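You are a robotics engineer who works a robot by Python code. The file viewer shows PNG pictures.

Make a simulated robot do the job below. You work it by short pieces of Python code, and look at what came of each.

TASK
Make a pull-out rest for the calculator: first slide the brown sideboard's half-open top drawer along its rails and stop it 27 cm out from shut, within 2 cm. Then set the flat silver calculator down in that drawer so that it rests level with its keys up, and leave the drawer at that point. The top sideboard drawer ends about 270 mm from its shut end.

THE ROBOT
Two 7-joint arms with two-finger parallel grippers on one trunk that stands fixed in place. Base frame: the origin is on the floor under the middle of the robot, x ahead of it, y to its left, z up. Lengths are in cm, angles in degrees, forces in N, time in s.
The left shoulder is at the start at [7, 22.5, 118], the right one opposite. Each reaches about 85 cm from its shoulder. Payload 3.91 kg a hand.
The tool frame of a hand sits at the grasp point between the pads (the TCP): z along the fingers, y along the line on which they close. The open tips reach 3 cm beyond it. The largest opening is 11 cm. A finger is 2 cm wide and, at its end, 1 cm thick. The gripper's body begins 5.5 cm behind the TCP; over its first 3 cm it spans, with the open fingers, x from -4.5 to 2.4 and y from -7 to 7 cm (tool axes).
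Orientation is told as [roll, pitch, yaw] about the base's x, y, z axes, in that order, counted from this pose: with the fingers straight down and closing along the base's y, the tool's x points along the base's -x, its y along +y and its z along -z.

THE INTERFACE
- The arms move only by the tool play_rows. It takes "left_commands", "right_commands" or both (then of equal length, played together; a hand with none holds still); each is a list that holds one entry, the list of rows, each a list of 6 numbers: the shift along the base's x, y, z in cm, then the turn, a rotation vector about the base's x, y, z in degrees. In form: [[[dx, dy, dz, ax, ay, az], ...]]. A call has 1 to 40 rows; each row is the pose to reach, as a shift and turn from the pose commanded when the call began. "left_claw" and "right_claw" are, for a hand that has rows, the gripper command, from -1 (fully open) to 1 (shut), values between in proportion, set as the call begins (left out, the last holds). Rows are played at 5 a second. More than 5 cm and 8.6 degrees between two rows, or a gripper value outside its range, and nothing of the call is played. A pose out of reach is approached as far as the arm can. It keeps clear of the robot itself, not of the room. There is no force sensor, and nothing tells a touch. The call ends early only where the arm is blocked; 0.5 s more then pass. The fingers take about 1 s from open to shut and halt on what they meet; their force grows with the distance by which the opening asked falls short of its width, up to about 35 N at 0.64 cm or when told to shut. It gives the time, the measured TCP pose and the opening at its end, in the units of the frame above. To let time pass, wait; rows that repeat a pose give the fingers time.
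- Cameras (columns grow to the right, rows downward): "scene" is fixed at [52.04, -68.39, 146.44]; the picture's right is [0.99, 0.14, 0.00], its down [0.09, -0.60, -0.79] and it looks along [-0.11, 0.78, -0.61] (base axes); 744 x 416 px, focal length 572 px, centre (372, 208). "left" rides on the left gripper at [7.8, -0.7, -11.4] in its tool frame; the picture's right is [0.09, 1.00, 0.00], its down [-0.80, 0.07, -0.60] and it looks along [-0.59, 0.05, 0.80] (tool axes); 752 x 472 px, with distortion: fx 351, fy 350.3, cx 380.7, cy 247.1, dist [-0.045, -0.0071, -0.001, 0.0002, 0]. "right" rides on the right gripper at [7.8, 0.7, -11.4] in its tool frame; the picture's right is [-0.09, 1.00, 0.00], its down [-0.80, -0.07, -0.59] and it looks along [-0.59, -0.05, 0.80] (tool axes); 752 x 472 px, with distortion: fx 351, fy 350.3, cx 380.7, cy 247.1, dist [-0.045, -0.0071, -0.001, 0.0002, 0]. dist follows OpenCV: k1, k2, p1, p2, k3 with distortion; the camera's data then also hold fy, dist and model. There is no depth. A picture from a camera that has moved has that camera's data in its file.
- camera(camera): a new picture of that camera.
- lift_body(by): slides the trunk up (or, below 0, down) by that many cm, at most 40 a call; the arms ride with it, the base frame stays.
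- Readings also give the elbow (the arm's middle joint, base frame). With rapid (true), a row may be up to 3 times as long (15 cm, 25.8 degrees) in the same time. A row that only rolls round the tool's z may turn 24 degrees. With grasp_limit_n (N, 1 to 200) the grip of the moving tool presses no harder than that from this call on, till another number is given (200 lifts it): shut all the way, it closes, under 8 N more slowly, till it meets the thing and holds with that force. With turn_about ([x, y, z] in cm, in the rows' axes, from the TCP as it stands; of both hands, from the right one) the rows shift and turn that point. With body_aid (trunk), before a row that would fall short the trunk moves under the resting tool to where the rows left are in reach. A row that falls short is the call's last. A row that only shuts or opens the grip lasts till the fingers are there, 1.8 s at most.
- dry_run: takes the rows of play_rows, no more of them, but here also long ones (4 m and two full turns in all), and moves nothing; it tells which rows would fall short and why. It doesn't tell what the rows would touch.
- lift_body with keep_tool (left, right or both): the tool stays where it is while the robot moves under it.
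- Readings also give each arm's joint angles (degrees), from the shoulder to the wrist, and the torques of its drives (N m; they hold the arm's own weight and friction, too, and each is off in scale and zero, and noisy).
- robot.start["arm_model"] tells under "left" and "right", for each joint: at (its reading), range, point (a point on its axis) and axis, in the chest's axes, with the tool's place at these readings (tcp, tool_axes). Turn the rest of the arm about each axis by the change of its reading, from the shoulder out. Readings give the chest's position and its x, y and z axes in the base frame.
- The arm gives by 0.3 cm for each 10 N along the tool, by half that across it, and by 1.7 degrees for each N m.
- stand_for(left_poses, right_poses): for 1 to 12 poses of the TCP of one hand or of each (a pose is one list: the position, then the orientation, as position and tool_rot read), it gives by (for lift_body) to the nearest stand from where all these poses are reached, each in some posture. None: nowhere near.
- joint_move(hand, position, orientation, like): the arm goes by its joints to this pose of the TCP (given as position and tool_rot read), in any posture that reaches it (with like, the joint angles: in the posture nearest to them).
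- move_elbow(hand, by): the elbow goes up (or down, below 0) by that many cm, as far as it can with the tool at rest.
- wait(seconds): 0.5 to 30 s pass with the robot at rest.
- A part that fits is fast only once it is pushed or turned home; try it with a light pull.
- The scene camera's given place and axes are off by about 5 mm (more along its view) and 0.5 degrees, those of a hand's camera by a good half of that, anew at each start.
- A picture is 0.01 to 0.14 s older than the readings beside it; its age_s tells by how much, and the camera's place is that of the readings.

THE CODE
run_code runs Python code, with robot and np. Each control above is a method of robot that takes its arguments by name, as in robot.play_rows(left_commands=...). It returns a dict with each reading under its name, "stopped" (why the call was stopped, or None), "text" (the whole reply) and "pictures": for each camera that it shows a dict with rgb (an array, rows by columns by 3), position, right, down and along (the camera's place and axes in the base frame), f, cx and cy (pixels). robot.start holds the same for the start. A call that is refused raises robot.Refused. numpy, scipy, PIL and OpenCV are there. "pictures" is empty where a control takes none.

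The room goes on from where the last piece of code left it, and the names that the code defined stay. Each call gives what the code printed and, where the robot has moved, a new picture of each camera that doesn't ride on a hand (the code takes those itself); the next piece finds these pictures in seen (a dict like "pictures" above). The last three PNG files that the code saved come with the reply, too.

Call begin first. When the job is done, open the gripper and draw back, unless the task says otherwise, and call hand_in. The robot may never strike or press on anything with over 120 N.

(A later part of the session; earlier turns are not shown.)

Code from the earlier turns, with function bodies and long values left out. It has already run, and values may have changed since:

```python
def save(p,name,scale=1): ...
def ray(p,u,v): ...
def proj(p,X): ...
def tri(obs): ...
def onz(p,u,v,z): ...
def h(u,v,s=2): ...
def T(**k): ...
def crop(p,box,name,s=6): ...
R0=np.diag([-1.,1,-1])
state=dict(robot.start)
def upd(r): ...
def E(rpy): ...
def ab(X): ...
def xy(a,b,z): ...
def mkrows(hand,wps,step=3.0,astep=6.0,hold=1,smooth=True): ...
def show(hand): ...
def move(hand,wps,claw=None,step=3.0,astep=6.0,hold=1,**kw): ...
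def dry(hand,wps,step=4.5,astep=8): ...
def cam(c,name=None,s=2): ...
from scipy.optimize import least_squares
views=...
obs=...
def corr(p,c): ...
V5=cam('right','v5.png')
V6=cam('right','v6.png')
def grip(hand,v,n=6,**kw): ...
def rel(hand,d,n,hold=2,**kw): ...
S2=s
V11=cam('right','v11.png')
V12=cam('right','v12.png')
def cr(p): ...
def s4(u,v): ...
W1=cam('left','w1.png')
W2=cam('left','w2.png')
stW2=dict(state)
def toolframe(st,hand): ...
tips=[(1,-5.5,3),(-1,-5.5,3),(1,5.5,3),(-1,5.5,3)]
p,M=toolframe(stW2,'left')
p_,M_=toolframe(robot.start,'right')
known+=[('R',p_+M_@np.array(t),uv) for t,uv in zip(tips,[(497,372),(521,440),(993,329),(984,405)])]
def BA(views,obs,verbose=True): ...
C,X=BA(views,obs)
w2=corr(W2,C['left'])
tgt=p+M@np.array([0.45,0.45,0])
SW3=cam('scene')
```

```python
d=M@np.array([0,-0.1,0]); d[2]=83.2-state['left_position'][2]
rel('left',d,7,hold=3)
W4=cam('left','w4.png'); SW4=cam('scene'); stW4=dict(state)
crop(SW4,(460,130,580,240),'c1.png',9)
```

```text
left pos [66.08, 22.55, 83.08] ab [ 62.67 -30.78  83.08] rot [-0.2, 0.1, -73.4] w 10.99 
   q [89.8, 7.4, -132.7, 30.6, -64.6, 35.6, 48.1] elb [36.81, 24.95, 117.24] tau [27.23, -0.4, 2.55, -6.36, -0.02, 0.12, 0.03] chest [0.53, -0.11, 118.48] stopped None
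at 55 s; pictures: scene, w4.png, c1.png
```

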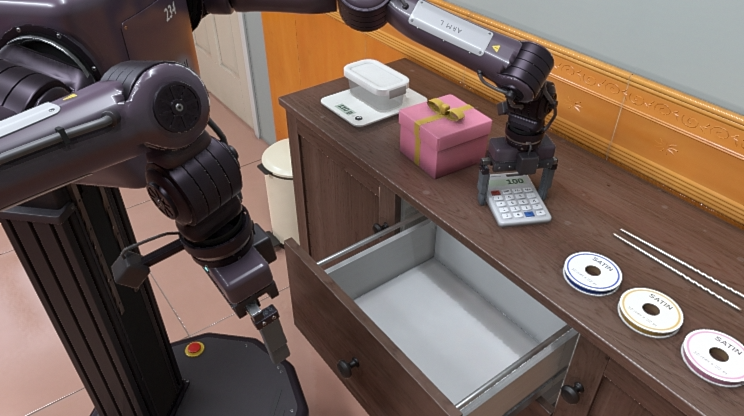

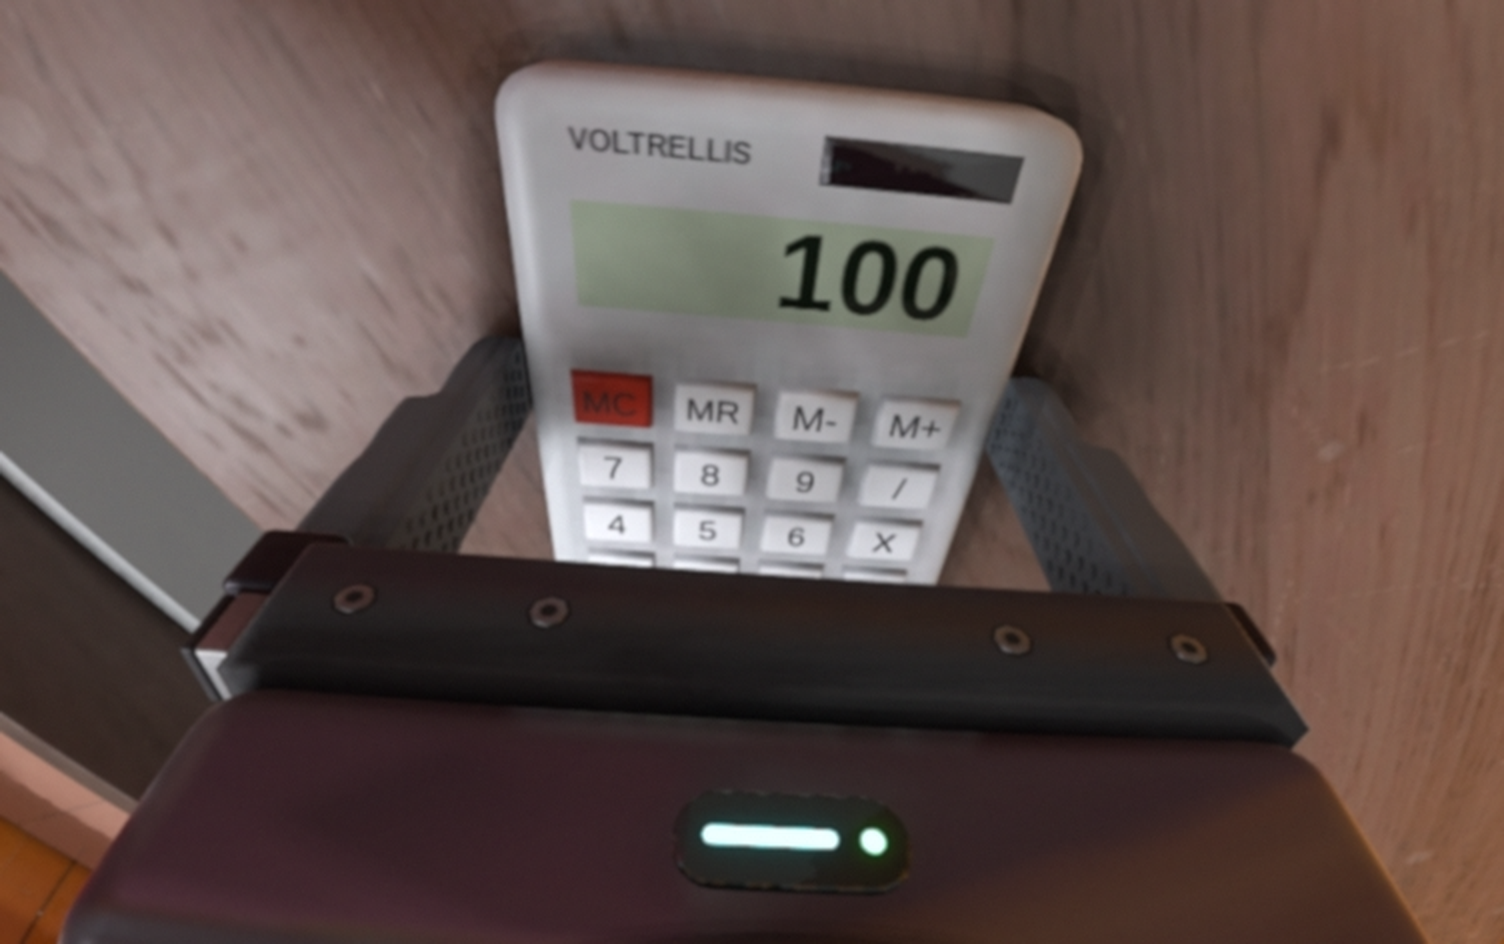

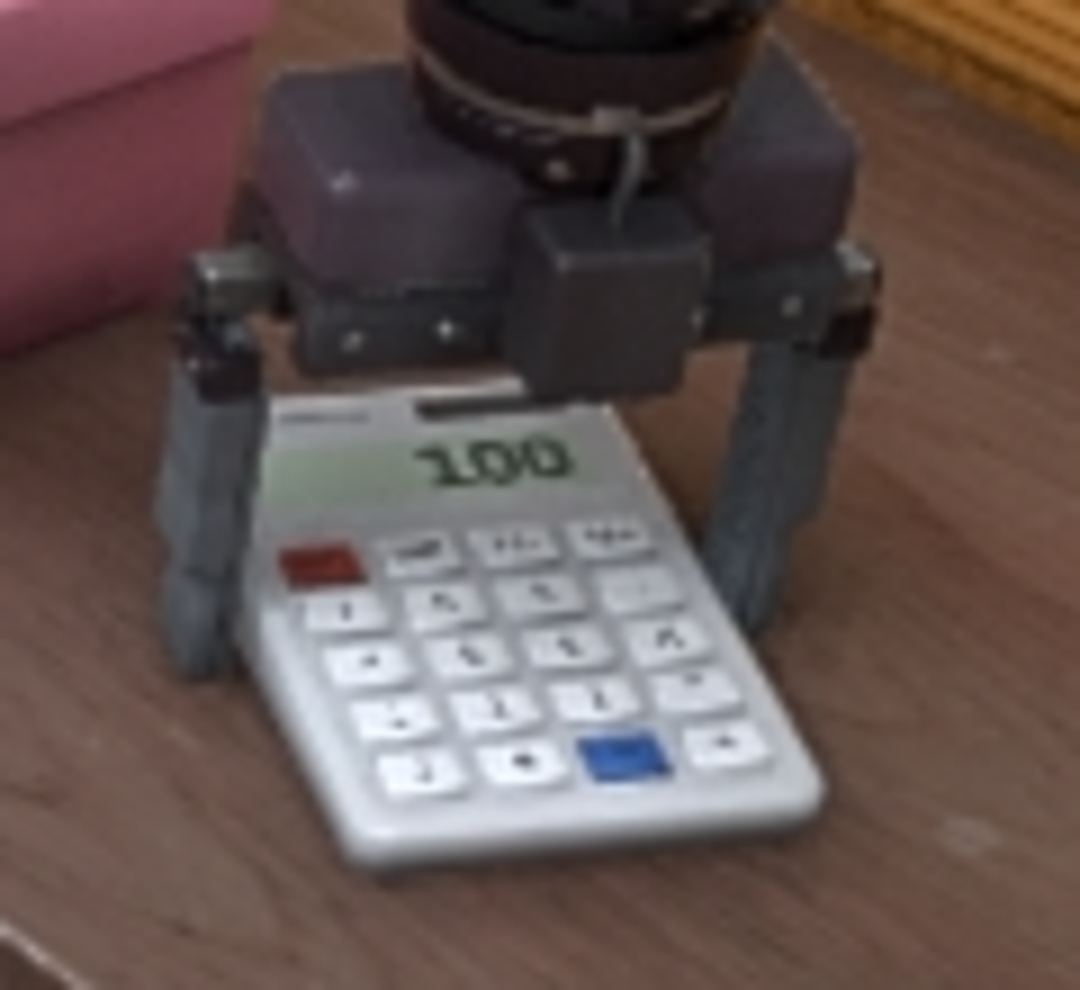

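```python
grip('left',1,n=7,grasp_limit_n=15)
W5=cam('left','w5.png',1); stG=dict(state)
rel('left',[0,0,2.5],6,hold=2)
W6=cam('left','w6.png',1); SW6=cam('scene')
crop(SW6,(460,120,580,240),'c1.png',8)
```

```text
left pos [66.07, 22.42, 83.07] ab [ 62.57 -30.87  83.07] rot [-0.4, 0.3, -73.6] w 9.97 
   q [89.6, 6.7, -133.5, 29.6, -64.7, 36.5, 47.9] elb [36.88, 24.7, 116.86] tau [27.58, -0.34, 2.58, -6.35, -0.11, 0.05, 0.09] chest [0.54, -0.13, 118.48] stopped None
left pos [66.14, 22.39, 85.6] ab [ 62.6  -30.94  85.6 ] rot [-0.4, 0.3, -73.6] w 9.97 
   q [93.0, 8.6, -131.5, 33.5, -67.4, 35.1, 47.3] elb [36.85, 25.77, 118.9] tau [28.45, 0.26, 3.87, -6.11, -0.05, 0.08, 0.09] chest [0.56, -0.12, 118.48] stopped None
at 60 s; pictures: scene, w5.png, w6.png, c1.png
```

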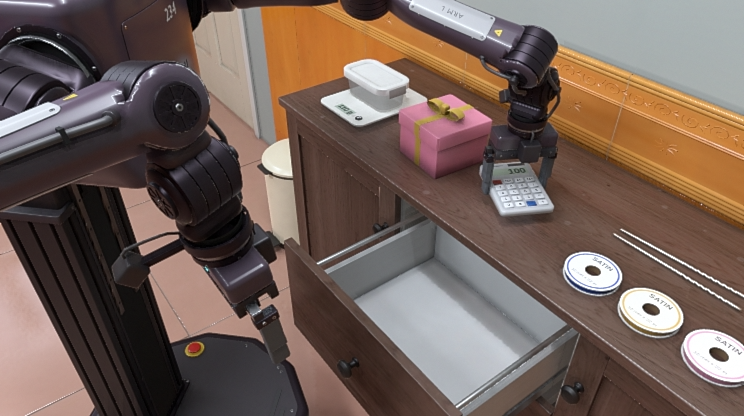

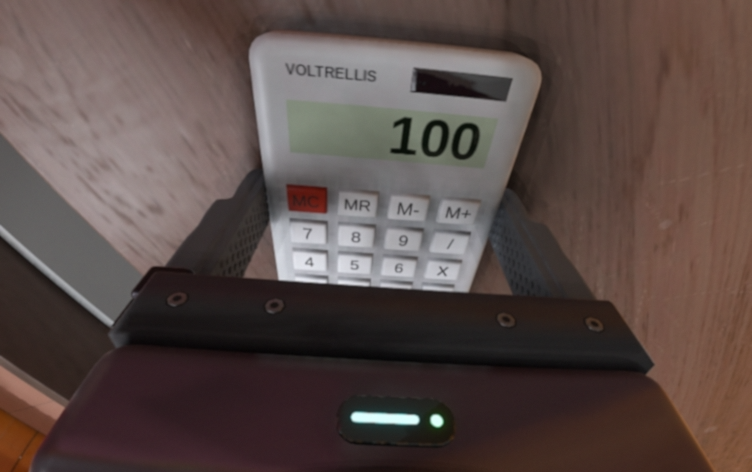

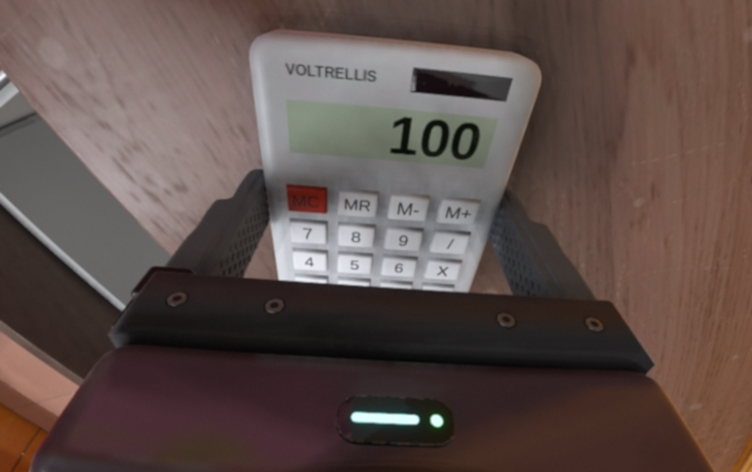

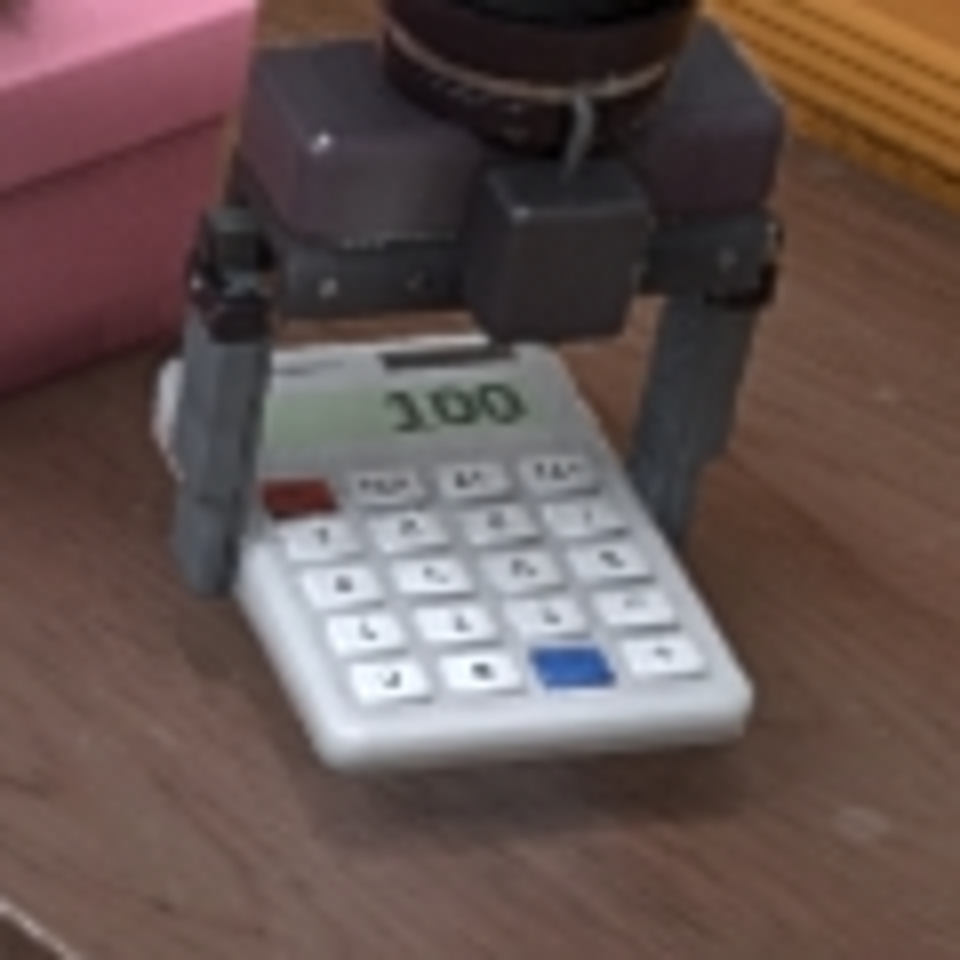

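```python
wp=[([66.1,22.4,90],[-0.3,0.2,-73.6]),(xy(35.8,-35.5,90),[-0.3,0.2,-45])]
dry('left',wp)
move('left',wp,step=1.5,astep=3,hold=2)
W7=cam('left','w7.png')
dry('left',[(xy(35.8,-35.5,60.3),[-0.3,0.2,-45])])
```

```text
every row is in reach
left pos [50.1, 0.1, 90.05] ab [ 35.5  -35.36  90.05] rot [-0.1, 0.1, -45.1] w 9.97 
   q [104.5, 7.3, -113.5, 82.6, -70.3, 17.0, 120.0] elb [36.62, 24.31, 125.07] tau [21.94, 0.67, 9.69, -3.54, -0.02, 0.06, 0.04] chest [0.37, -0.13, 118.17] stopped None
every row is in reach
at 65 s; pictures: scene, w7.png
```

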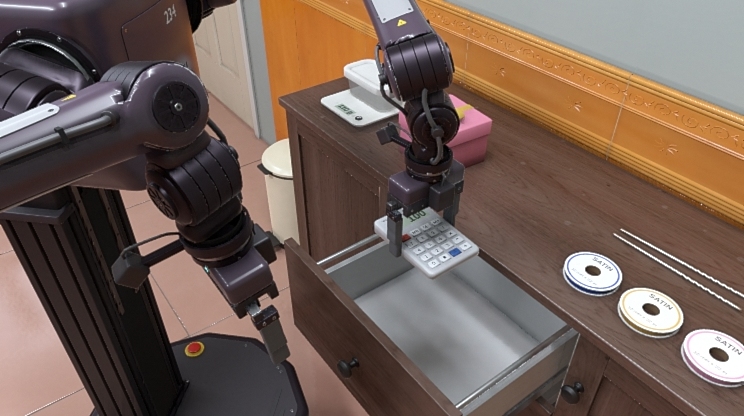

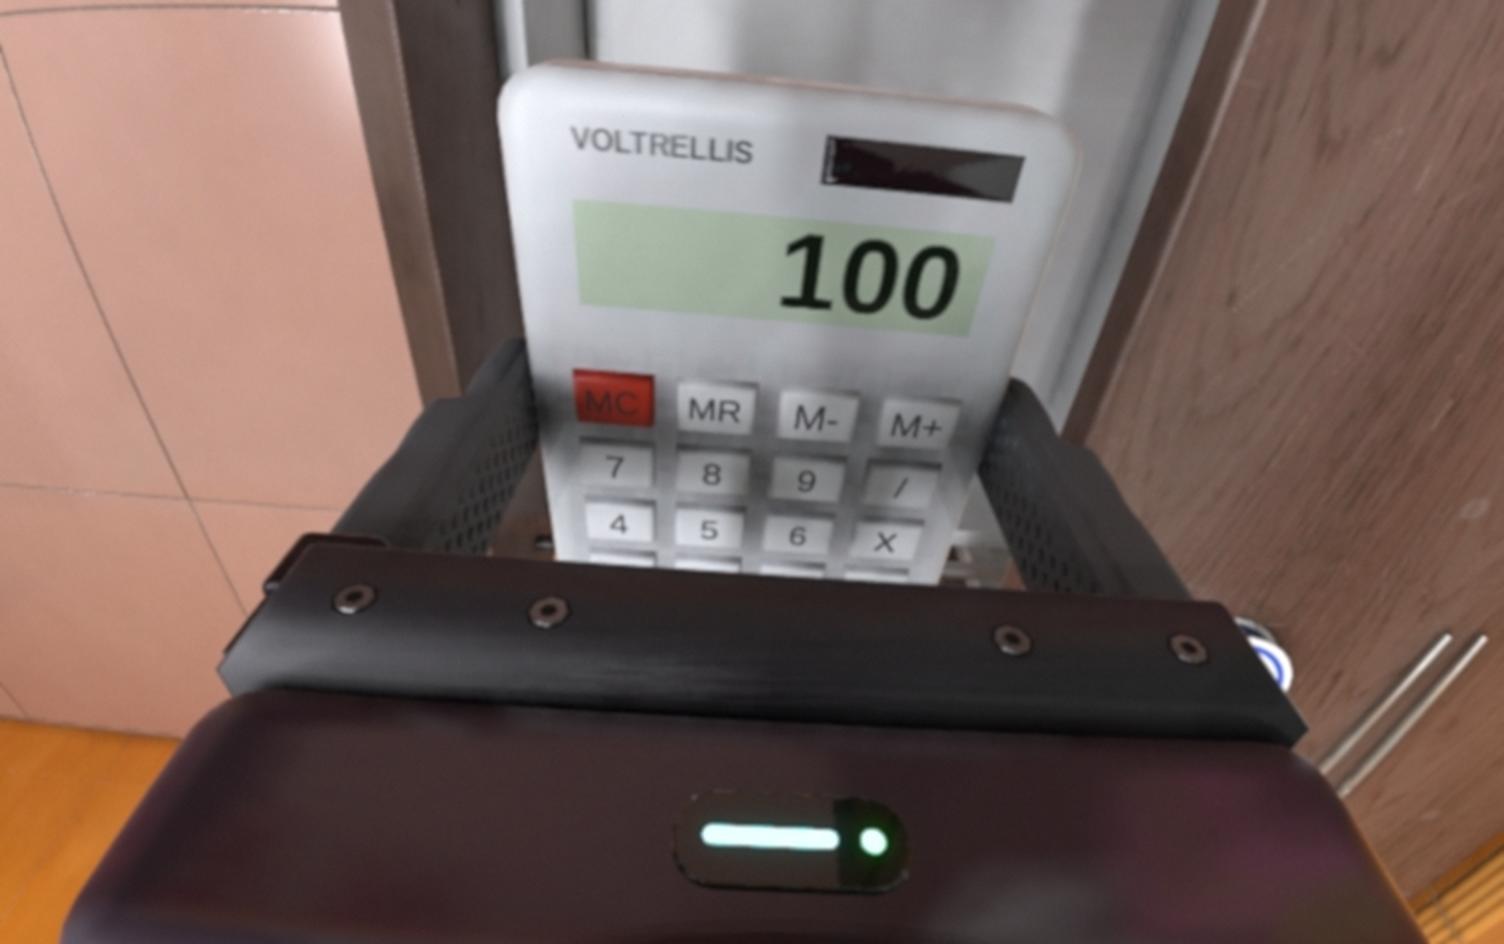

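```python
r=upd(robot.lift_body(by=-8)); show('left'); show('right')
W8=cam('left','w8.png',1); save(cam('scene'),'s8.png',2)
```

```text
left pos [50.02, 0.07, 82.2] ab [ 35.42 -35.32  82.2 ] rot [-0.1, 0.1, -45.1] w 9.97 
   q [104.4, 7.1, -114.0, 82.5, -69.7, 17.0, 120.2] elb [36.42, 24.4, 117.44] tau [22.1, 0.59, 9.05, -3.84, 0.13, 0.05, 0.07] chest [0.34, -0.19, 110.63] stopped None
right pos [32.22, -27.69, 90.55] ab [  3.2  -42.36  90.55] rot [0.1, -8.1, 44.8] w 10.95 
   q [160.2, 81.1, -146.5, 142.8, -83.2, 13.9, 103.9] elb [10.18, -52.01, 115.29] tau [6.05, -7.82, 5.73, -2.47, 0.34, -0.26, 0.04] chest [0.34, -0.19, 110.63] stopped None
at 67 s; pictures: scene, w8.png, s8.png
```

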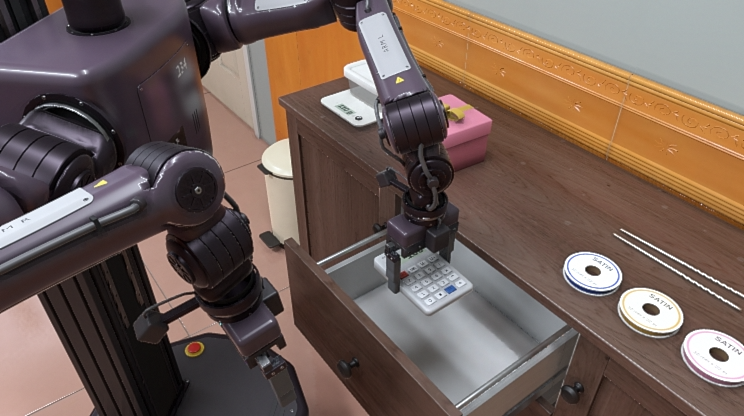

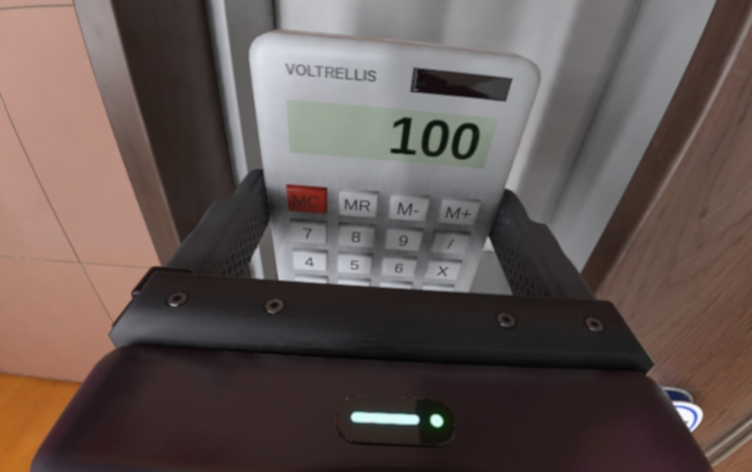

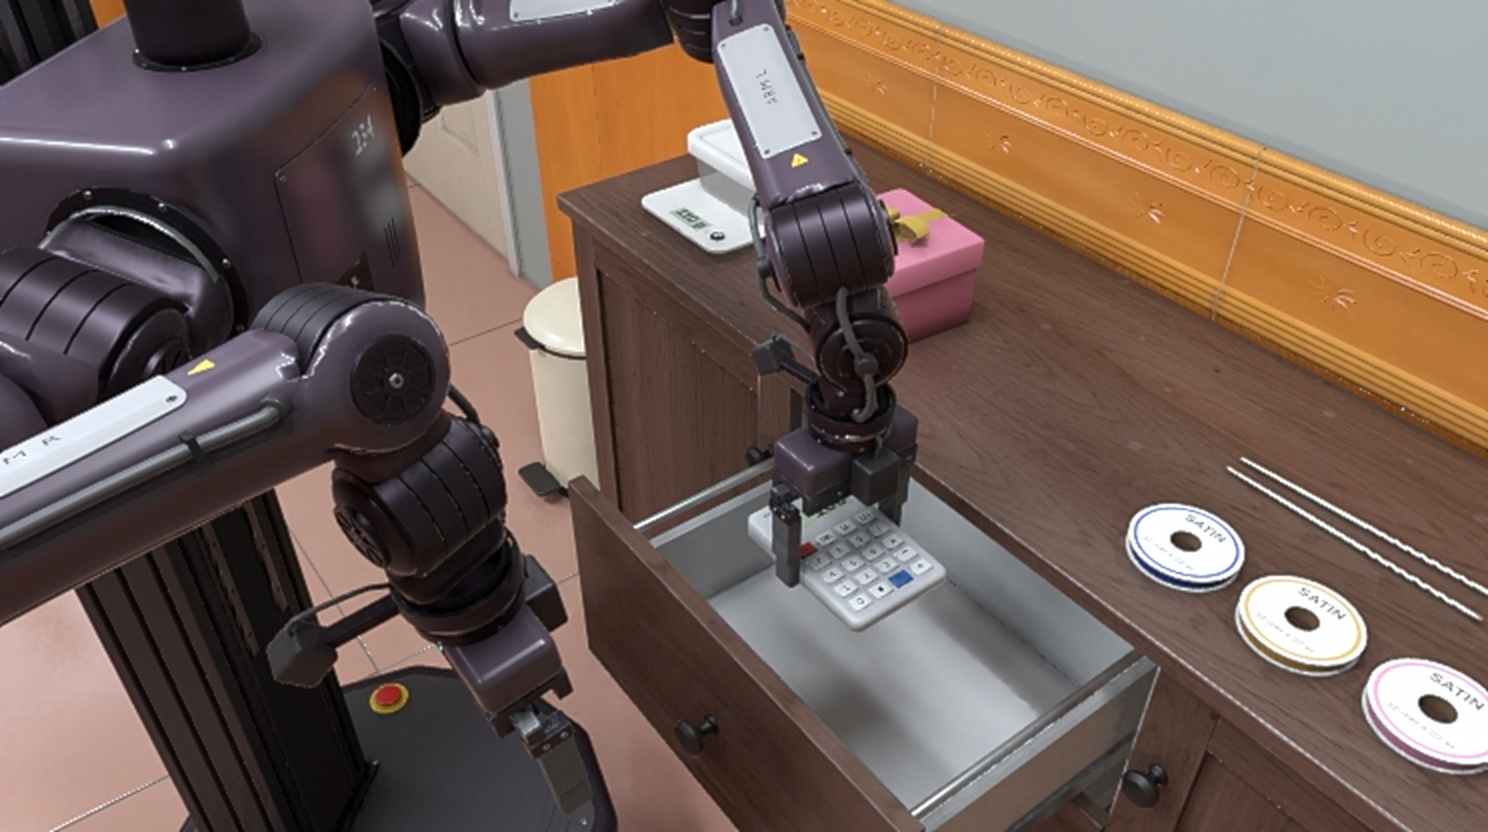

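```python
dry('left',[(xy(36.6,-35.4,60.3),[-0.1,0.1,-45])])
rel('left',xy(36.6,-35.4,64.8)-np.array(state['left_position']),20,hold=2)
W9=cam('left','w9.png',2); S9=cam('scene'); crop(S9,(280,150,600,416),'c1.png',4)
```

```text
every row is in reach
left pos [51.2, 0.98, 64.63] ab [ 36.9  -35.51  64.63] rot [-0.1, 0.1, -45.1] w 9.97 
   q [83.9, 0.3, -123.8, 63.5, -56.5, 8.7, 112.5] elb [36.71, 21.09, 106.52] tau [23.28, -0.24, 8.06, -2.18, -0.06, 0.1, 0.05] chest [0.46, -0.21, 110.62] stopped None
at 71 s; pictures: scene, w9.png, c1.png
```

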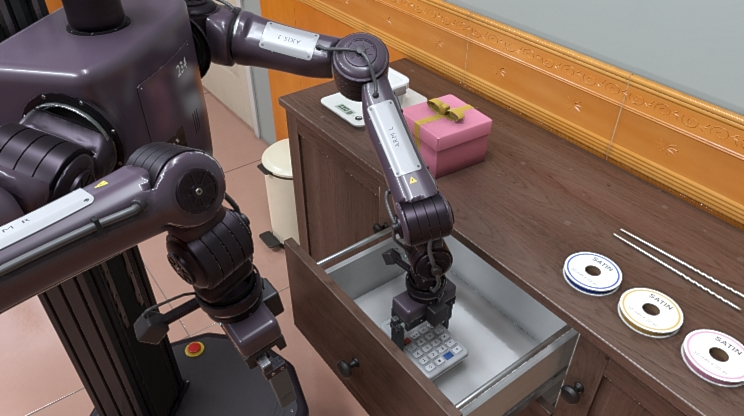

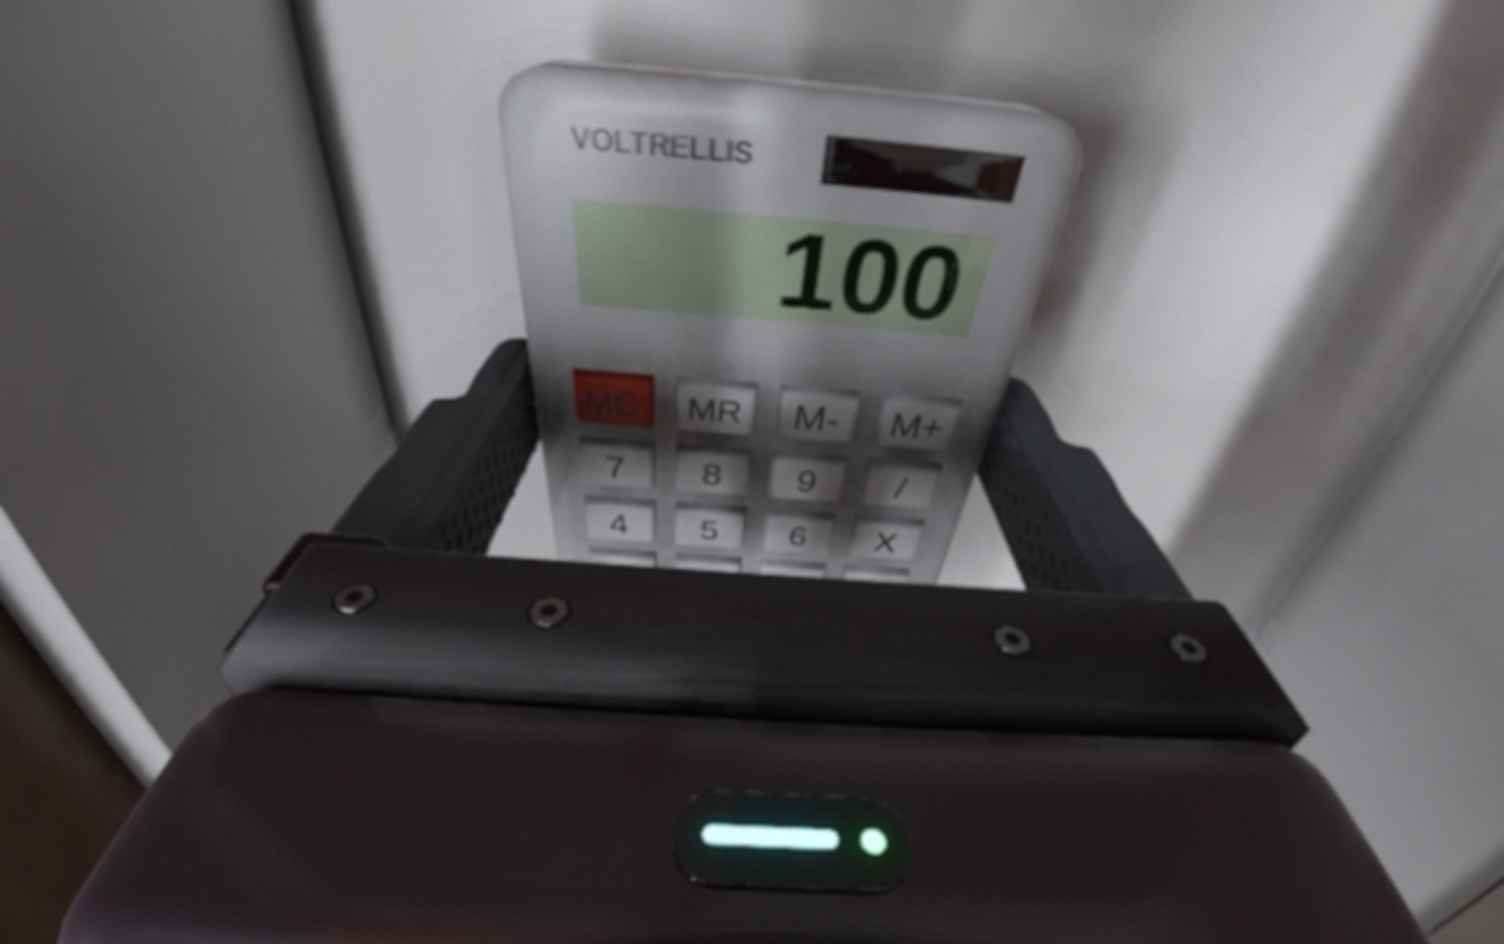

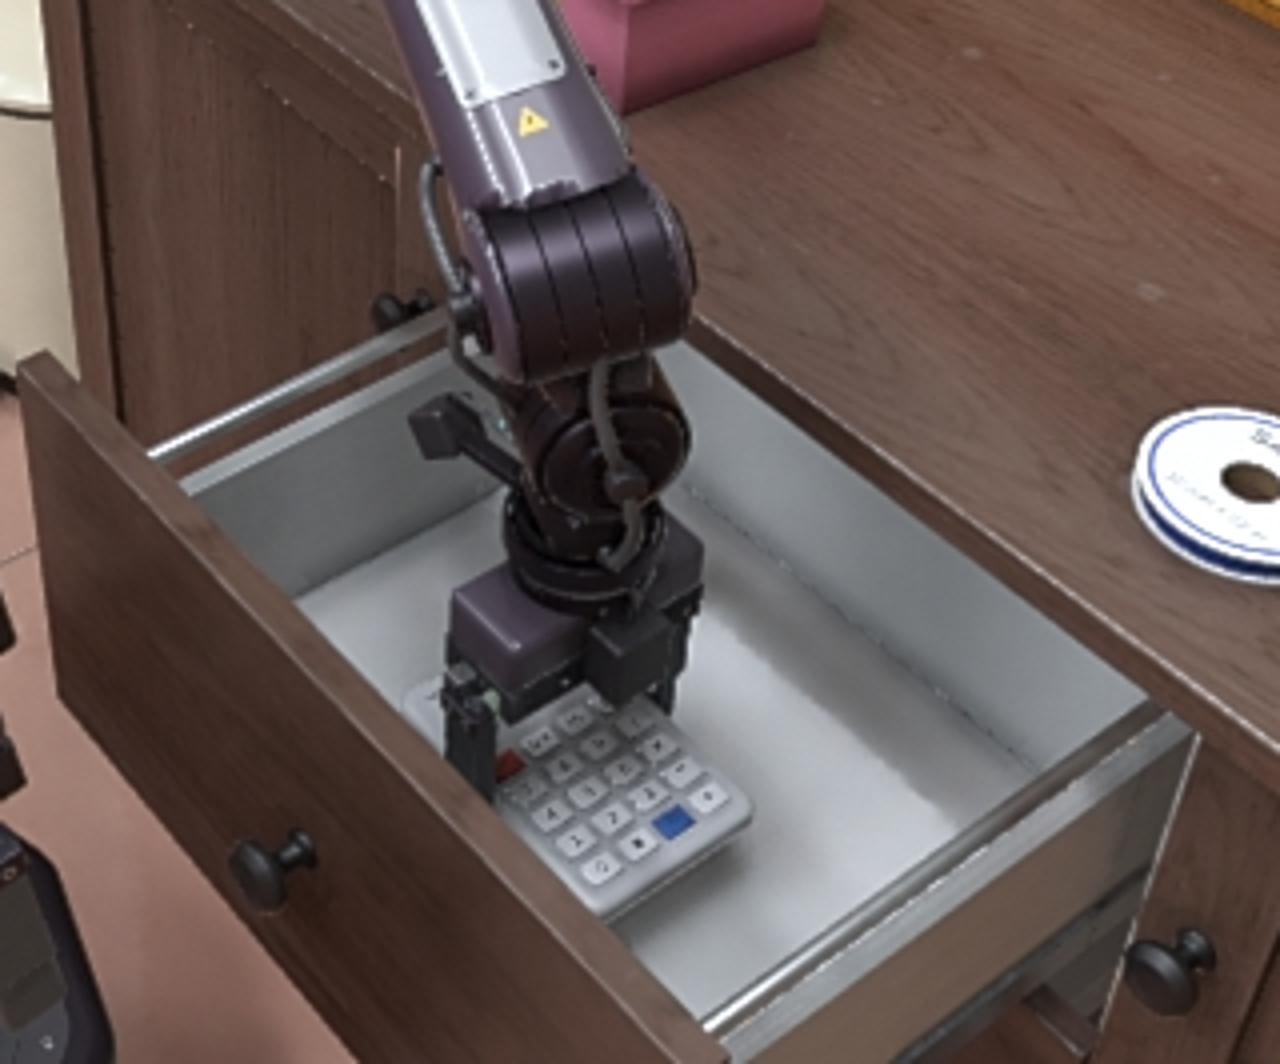

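```python
w9=corr(W9,C['left']); sc=corr(S2,C['scene']); v11=corr(V11,C['right'])
for z in [57,57.5,58,58.5]:
    print(z,'front',ab(onz(w9,*h(297,0),z)).round(2),ab(onz(w9,*h(400,425),z)).round(2),'back',ab(onz(w9,*h(1500,268),z)).round(2),ab(onz(w9,*h(1275,615),z)).round(2),'scene back',ab(onz(sc,*s4(737,229),z)).round(2),ab(onz(sc,*s4(1157,570),z)).round(2), 'v11',ab(onz(v11,*h(677,548),z)).round(2))
def calcpos(p):
    im=p['rgb'].astype(float); out=[]
    m=(im[...,0]>1.8*im[...,1])&(im[...,0]>60); m[:150]=0; m[240:]=0; m[:,:270]=0; m[:,350:]=0
    ys,xs=np.nonzero(m); out+= [xs.mean(),ys.mean()]
    g=im.mean(2)[55:112,400:525]; m=g<0.55*np.median(g[g>np.percentile(g,55)]); ys,xs=np.nonzero(m); out+=[xs.mean()+400,ys.mean()+55]
    return np.round(out,1)
print(calcpos(W7),calcpos(W9))
rel('left',[0,0,61.8-state['left_position'][2]],7,hold=2); print(calcpos(cam('left')))
for i in range(2):
    rel('left',[0,0,-0.3],2,hold=2); print(calcpos(cam('left')))
cam('left','w10.png',2); crop(cam('scene'),(350,290,490,410),'c1.png',8)
```

```text
57 front [ 25.28 -28.74  57.  ] [ 25.46 -40.19  57.  ] back [ 57.85 -31.9   57.  ] [ 58.14 -46.08  57.  ] scene back [ 57.25 -16.5   57.  ] [ 57.44 -47.27  57.  ] v11 [ 58.19 -53.67  57.  ]
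57.5 front [ 25.56 -28.72  57.5 ] [ 25.74 -39.87  57.5 ] back [ 57.28 -31.79  57.5 ] [ 57.56 -45.61  57.5 ] scene back [ 56.87 -16.89  57.5 ] [ 57.06 -47.48  57.5 ] v11 [ 57.77 -53.56  57.5 ]
58 front [ 25.84 -28.7   58.  ] [ 26.02 -39.55  58.  ] back [ 56.71 -31.69  58.  ] [ 56.98 -45.13  58.  ] scene back [ 56.49 -17.27  58.  ] [ 56.67 -47.7   58.  ] v11 [ 57.35 -53.44  58.  ]
58.5 front [ 26.13 -28.67  58.5 ] [ 26.29 -39.23  58.5 ] back [ 56.14 -31.59  58.5 ] [ 56.4  -44.66  58.5 ] scene back [ 56.1  -17.66  58.5 ] [ 56.29 -47.91  58.5 ] v11 [ 56.92 -53.32  58.5 ]
[306.9 198.6 459.6  84.2] [308.1 194.3 459.8  84.3]
left pos [51.03, 0.98, 61.82] ab [ 36.78 -35.39  61.82] rot [-0.1, 0.1, -45.1] w 9.97 
   q [80.2, -1.4, -125.1, 58.8, -54.7, 8.4, 110.8] elb [36.26, 20.05, 104.31] tau [22.47, -1.31, 7.3, -2.34, -0.07, 0.14, 0.04] chest [0.46, -0.21, 110.62] stopped None
[307.9 194.1 458.4  84.2]
left pos [51.06, 0.89, 61.5] ab [ 36.73 -35.48  61.5 ] rot [-0.1, 0.1, -45.1] w 9.97 
   q [80.9, -1.9, -126.9, 59.3, -53.4, 9.5, 112.1] elb [36.57, 19.76, 104.38] tau [21.83, -0.75, 7.44, -2.55, -0.04, 0.06, -0.02] chest [0.44, -0.14, 110.36] stopped None
[307.4 194.  458.   84.2]
left pos [50.94, 0.87, 61.05] ab [ 36.64 -35.4   61.05] rot [-0.1, 0.1, -45.1] w 9.97 
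   q [80.3, -2.2, -127.0, 58.5, -53.2, 9.4, 111.9] elb [36.59, 19.94, 104.26] tau [22.81, -0.79, 7.16, -2.28, -0.01, 0.09, 0.12] chest [0.44, -0.14, 110.36] stopped None
[307.3 193.7 457.6  84.4]
at 75 s; pictures: scene, w10.png, c1.png
```

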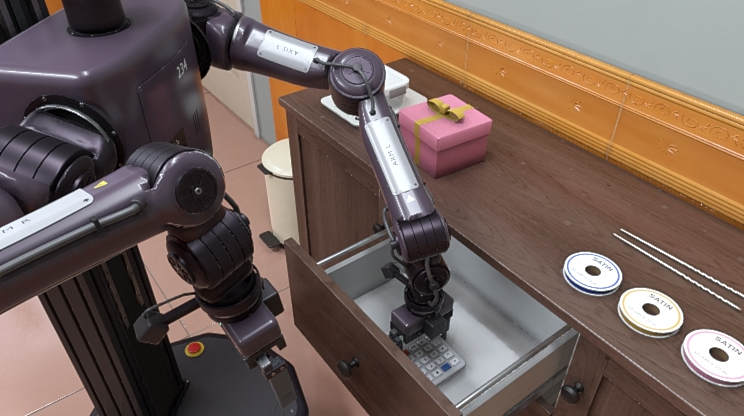

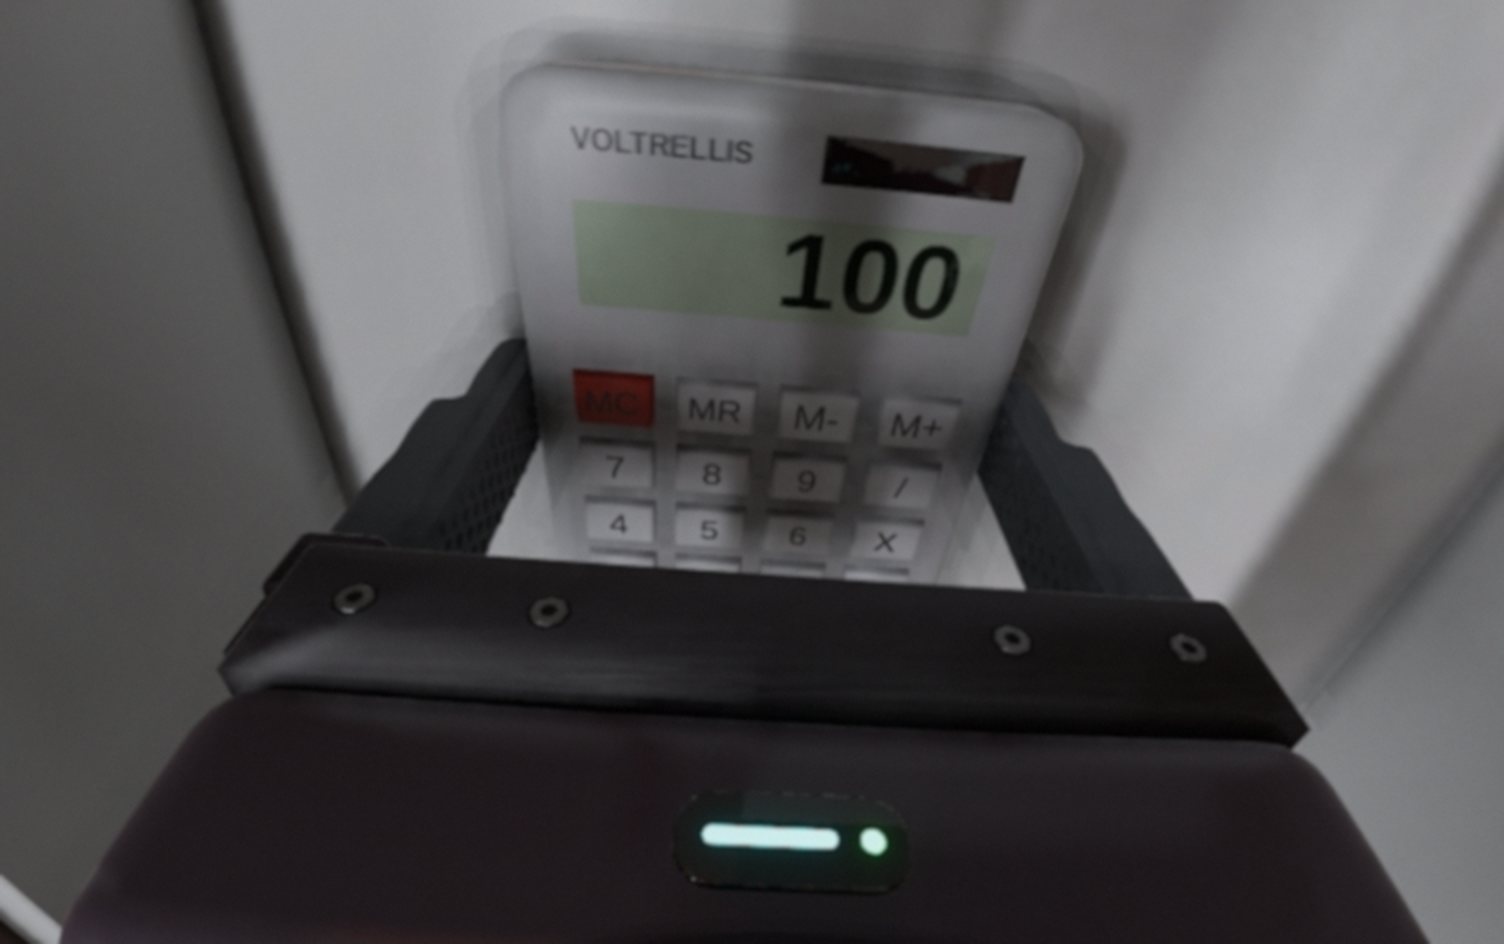

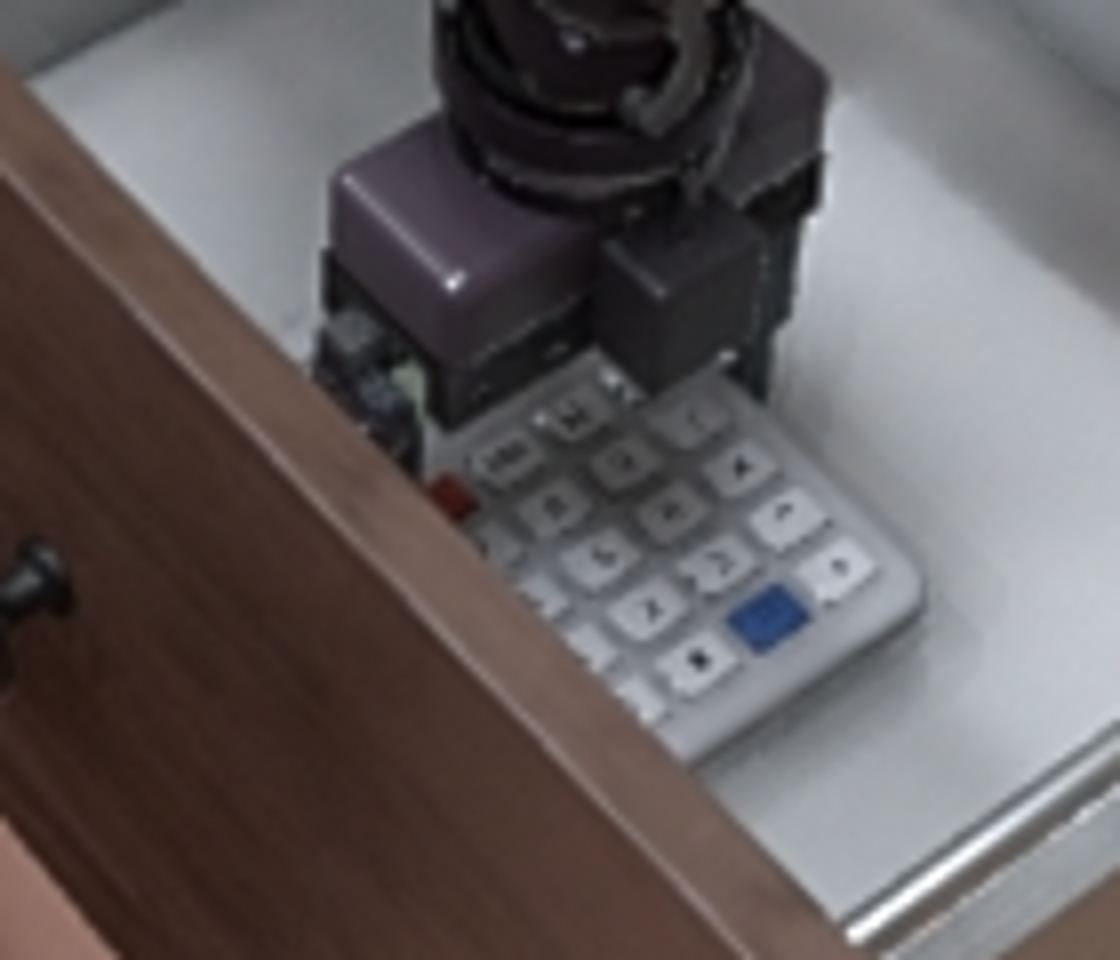

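```python
for i in range(5):
    z0=state['left_position'][2]
    rel('left',[0,0,-0.25],2,hold=2)
    t=state['left_joint torques']
    if t[0]<20.5 or z0-state['left_position'][2]<0.1: print('touch'); break
cam('left','w10.png',2); crop(cam('scene'),(350,290,490,410),'c1.png',8)
```

```text
left pos [50.88, 0.89, 60.9] ab [ 36.61 -35.35  60.9 ] rot [-0.1, 0.1, -45.1] w 9.97 
   q [80.0, -2.4, -127.1, 58.0, -53.1, 9.4, 111.8] elb [36.36, 19.43, 104.31] tau [23.1, -0.37, 6.95, -2.08, 0.02, 0.03, 0.09] chest [0.44, -0.14, 110.36] stopped None
left pos [50.97, 0.88, 60.6] ab [ 36.66 -35.42  60.6 ] rot [-0.1, 0.2, -45.1] w 9.97 
   q [79.6, -2.6, -127.2, 57.5, -52.9, 9.5, 111.5] elb [36.03, 19.66, 103.63] tau [22.56, -0.73, 6.94, -2.69, -0.08, -0.01, 0.07] chest [0.43, -0.14, 110.36] stopped None
left pos [51.07, 0.96, 60.65] ab [ 36.79 -35.43  60.65] rot [-0.2, 0.2, -45.1] w 9.97 
   q [79.5, -2.7, -127.3, 57.1, -52.9, 9.7, 111.3] elb [36.1, 19.58, 103.85] tau [20.95, -0.59, 6.09, -2.08, 0.1, -0.13, 0.11] chest [0.4, -0.14, 110.36] stopped None
touch
at 78 s; pictures: scene, w10.png, c1.png
```

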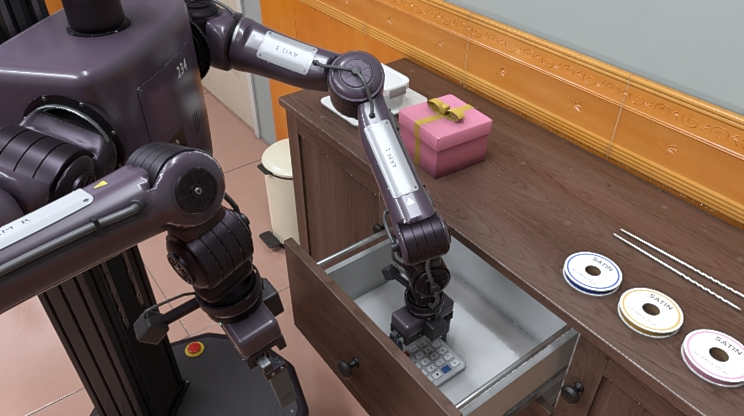

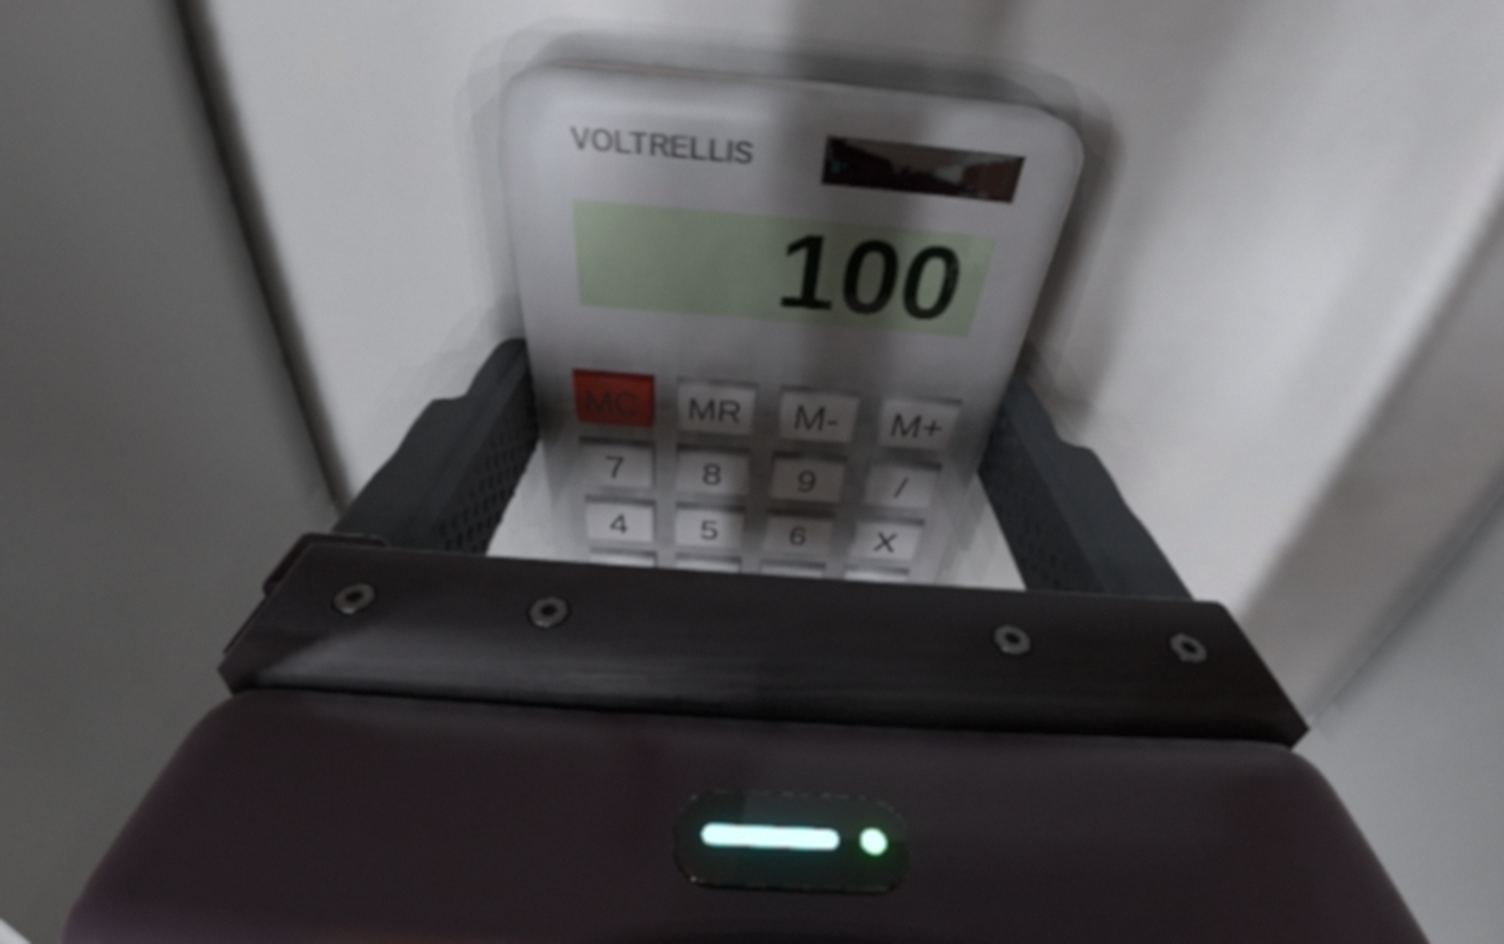

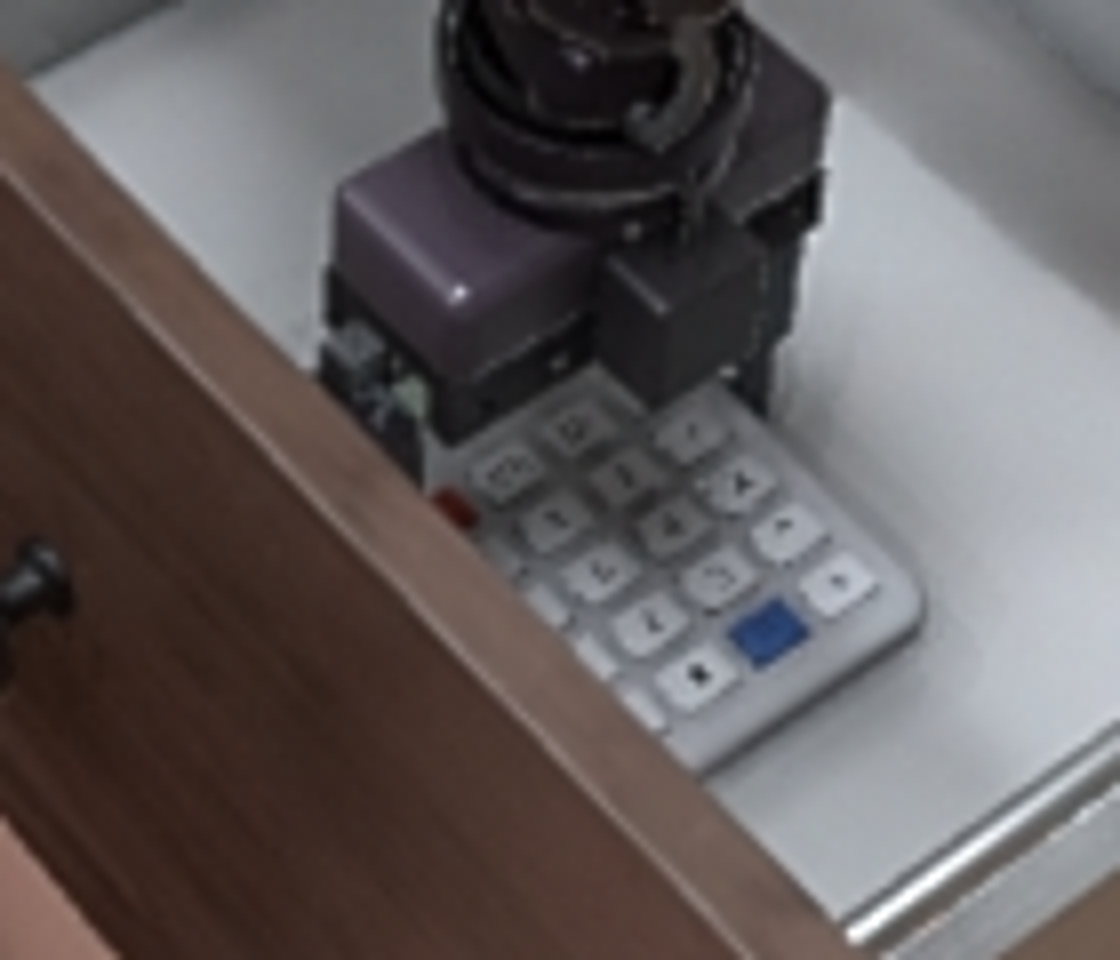

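```python
grip('left',-1,n=6)
cam('left','w11.png',1)
rel('left',[0,0,5],8,hold=2)
W12=cam('left','w12.png',1); crop(cam('scene'),(350,270,490,410),'c1.png',7)
```

```text
left pos [50.98, 0.77, 60.65] ab [ 36.59 -35.5   60.65] rot [0.0, 0.2, -44.7] w 10.96 
   q [79.3, -2.8, -127.2, 56.9, -53.0, 9.4, 111.7] elb [35.93, 19.46, 103.56] tau [21.1, -0.31, 5.04, -2.95, -0.11, -0.04, 0.02] chest [0.25, -0.25, 110.33] stopped None
left pos [51.08, 0.91, 65.34] ab [ 36.76 -35.48  65.34] rot [-0.1, 0.2, -44.8] w 11.01 
   q [85.2, 1.1, -123.1, 65.3, -57.5, 8.9, 113.4] elb [36.89, 21.25, 106.79] tau [22.89, -0.22, 7.68, -2.04, 0.02, 0.09, 0.02] chest [0.46, -0.19, 110.47] stopped None
at 82 s; pictures: scene, w11.png, w12.png, c1.png
```

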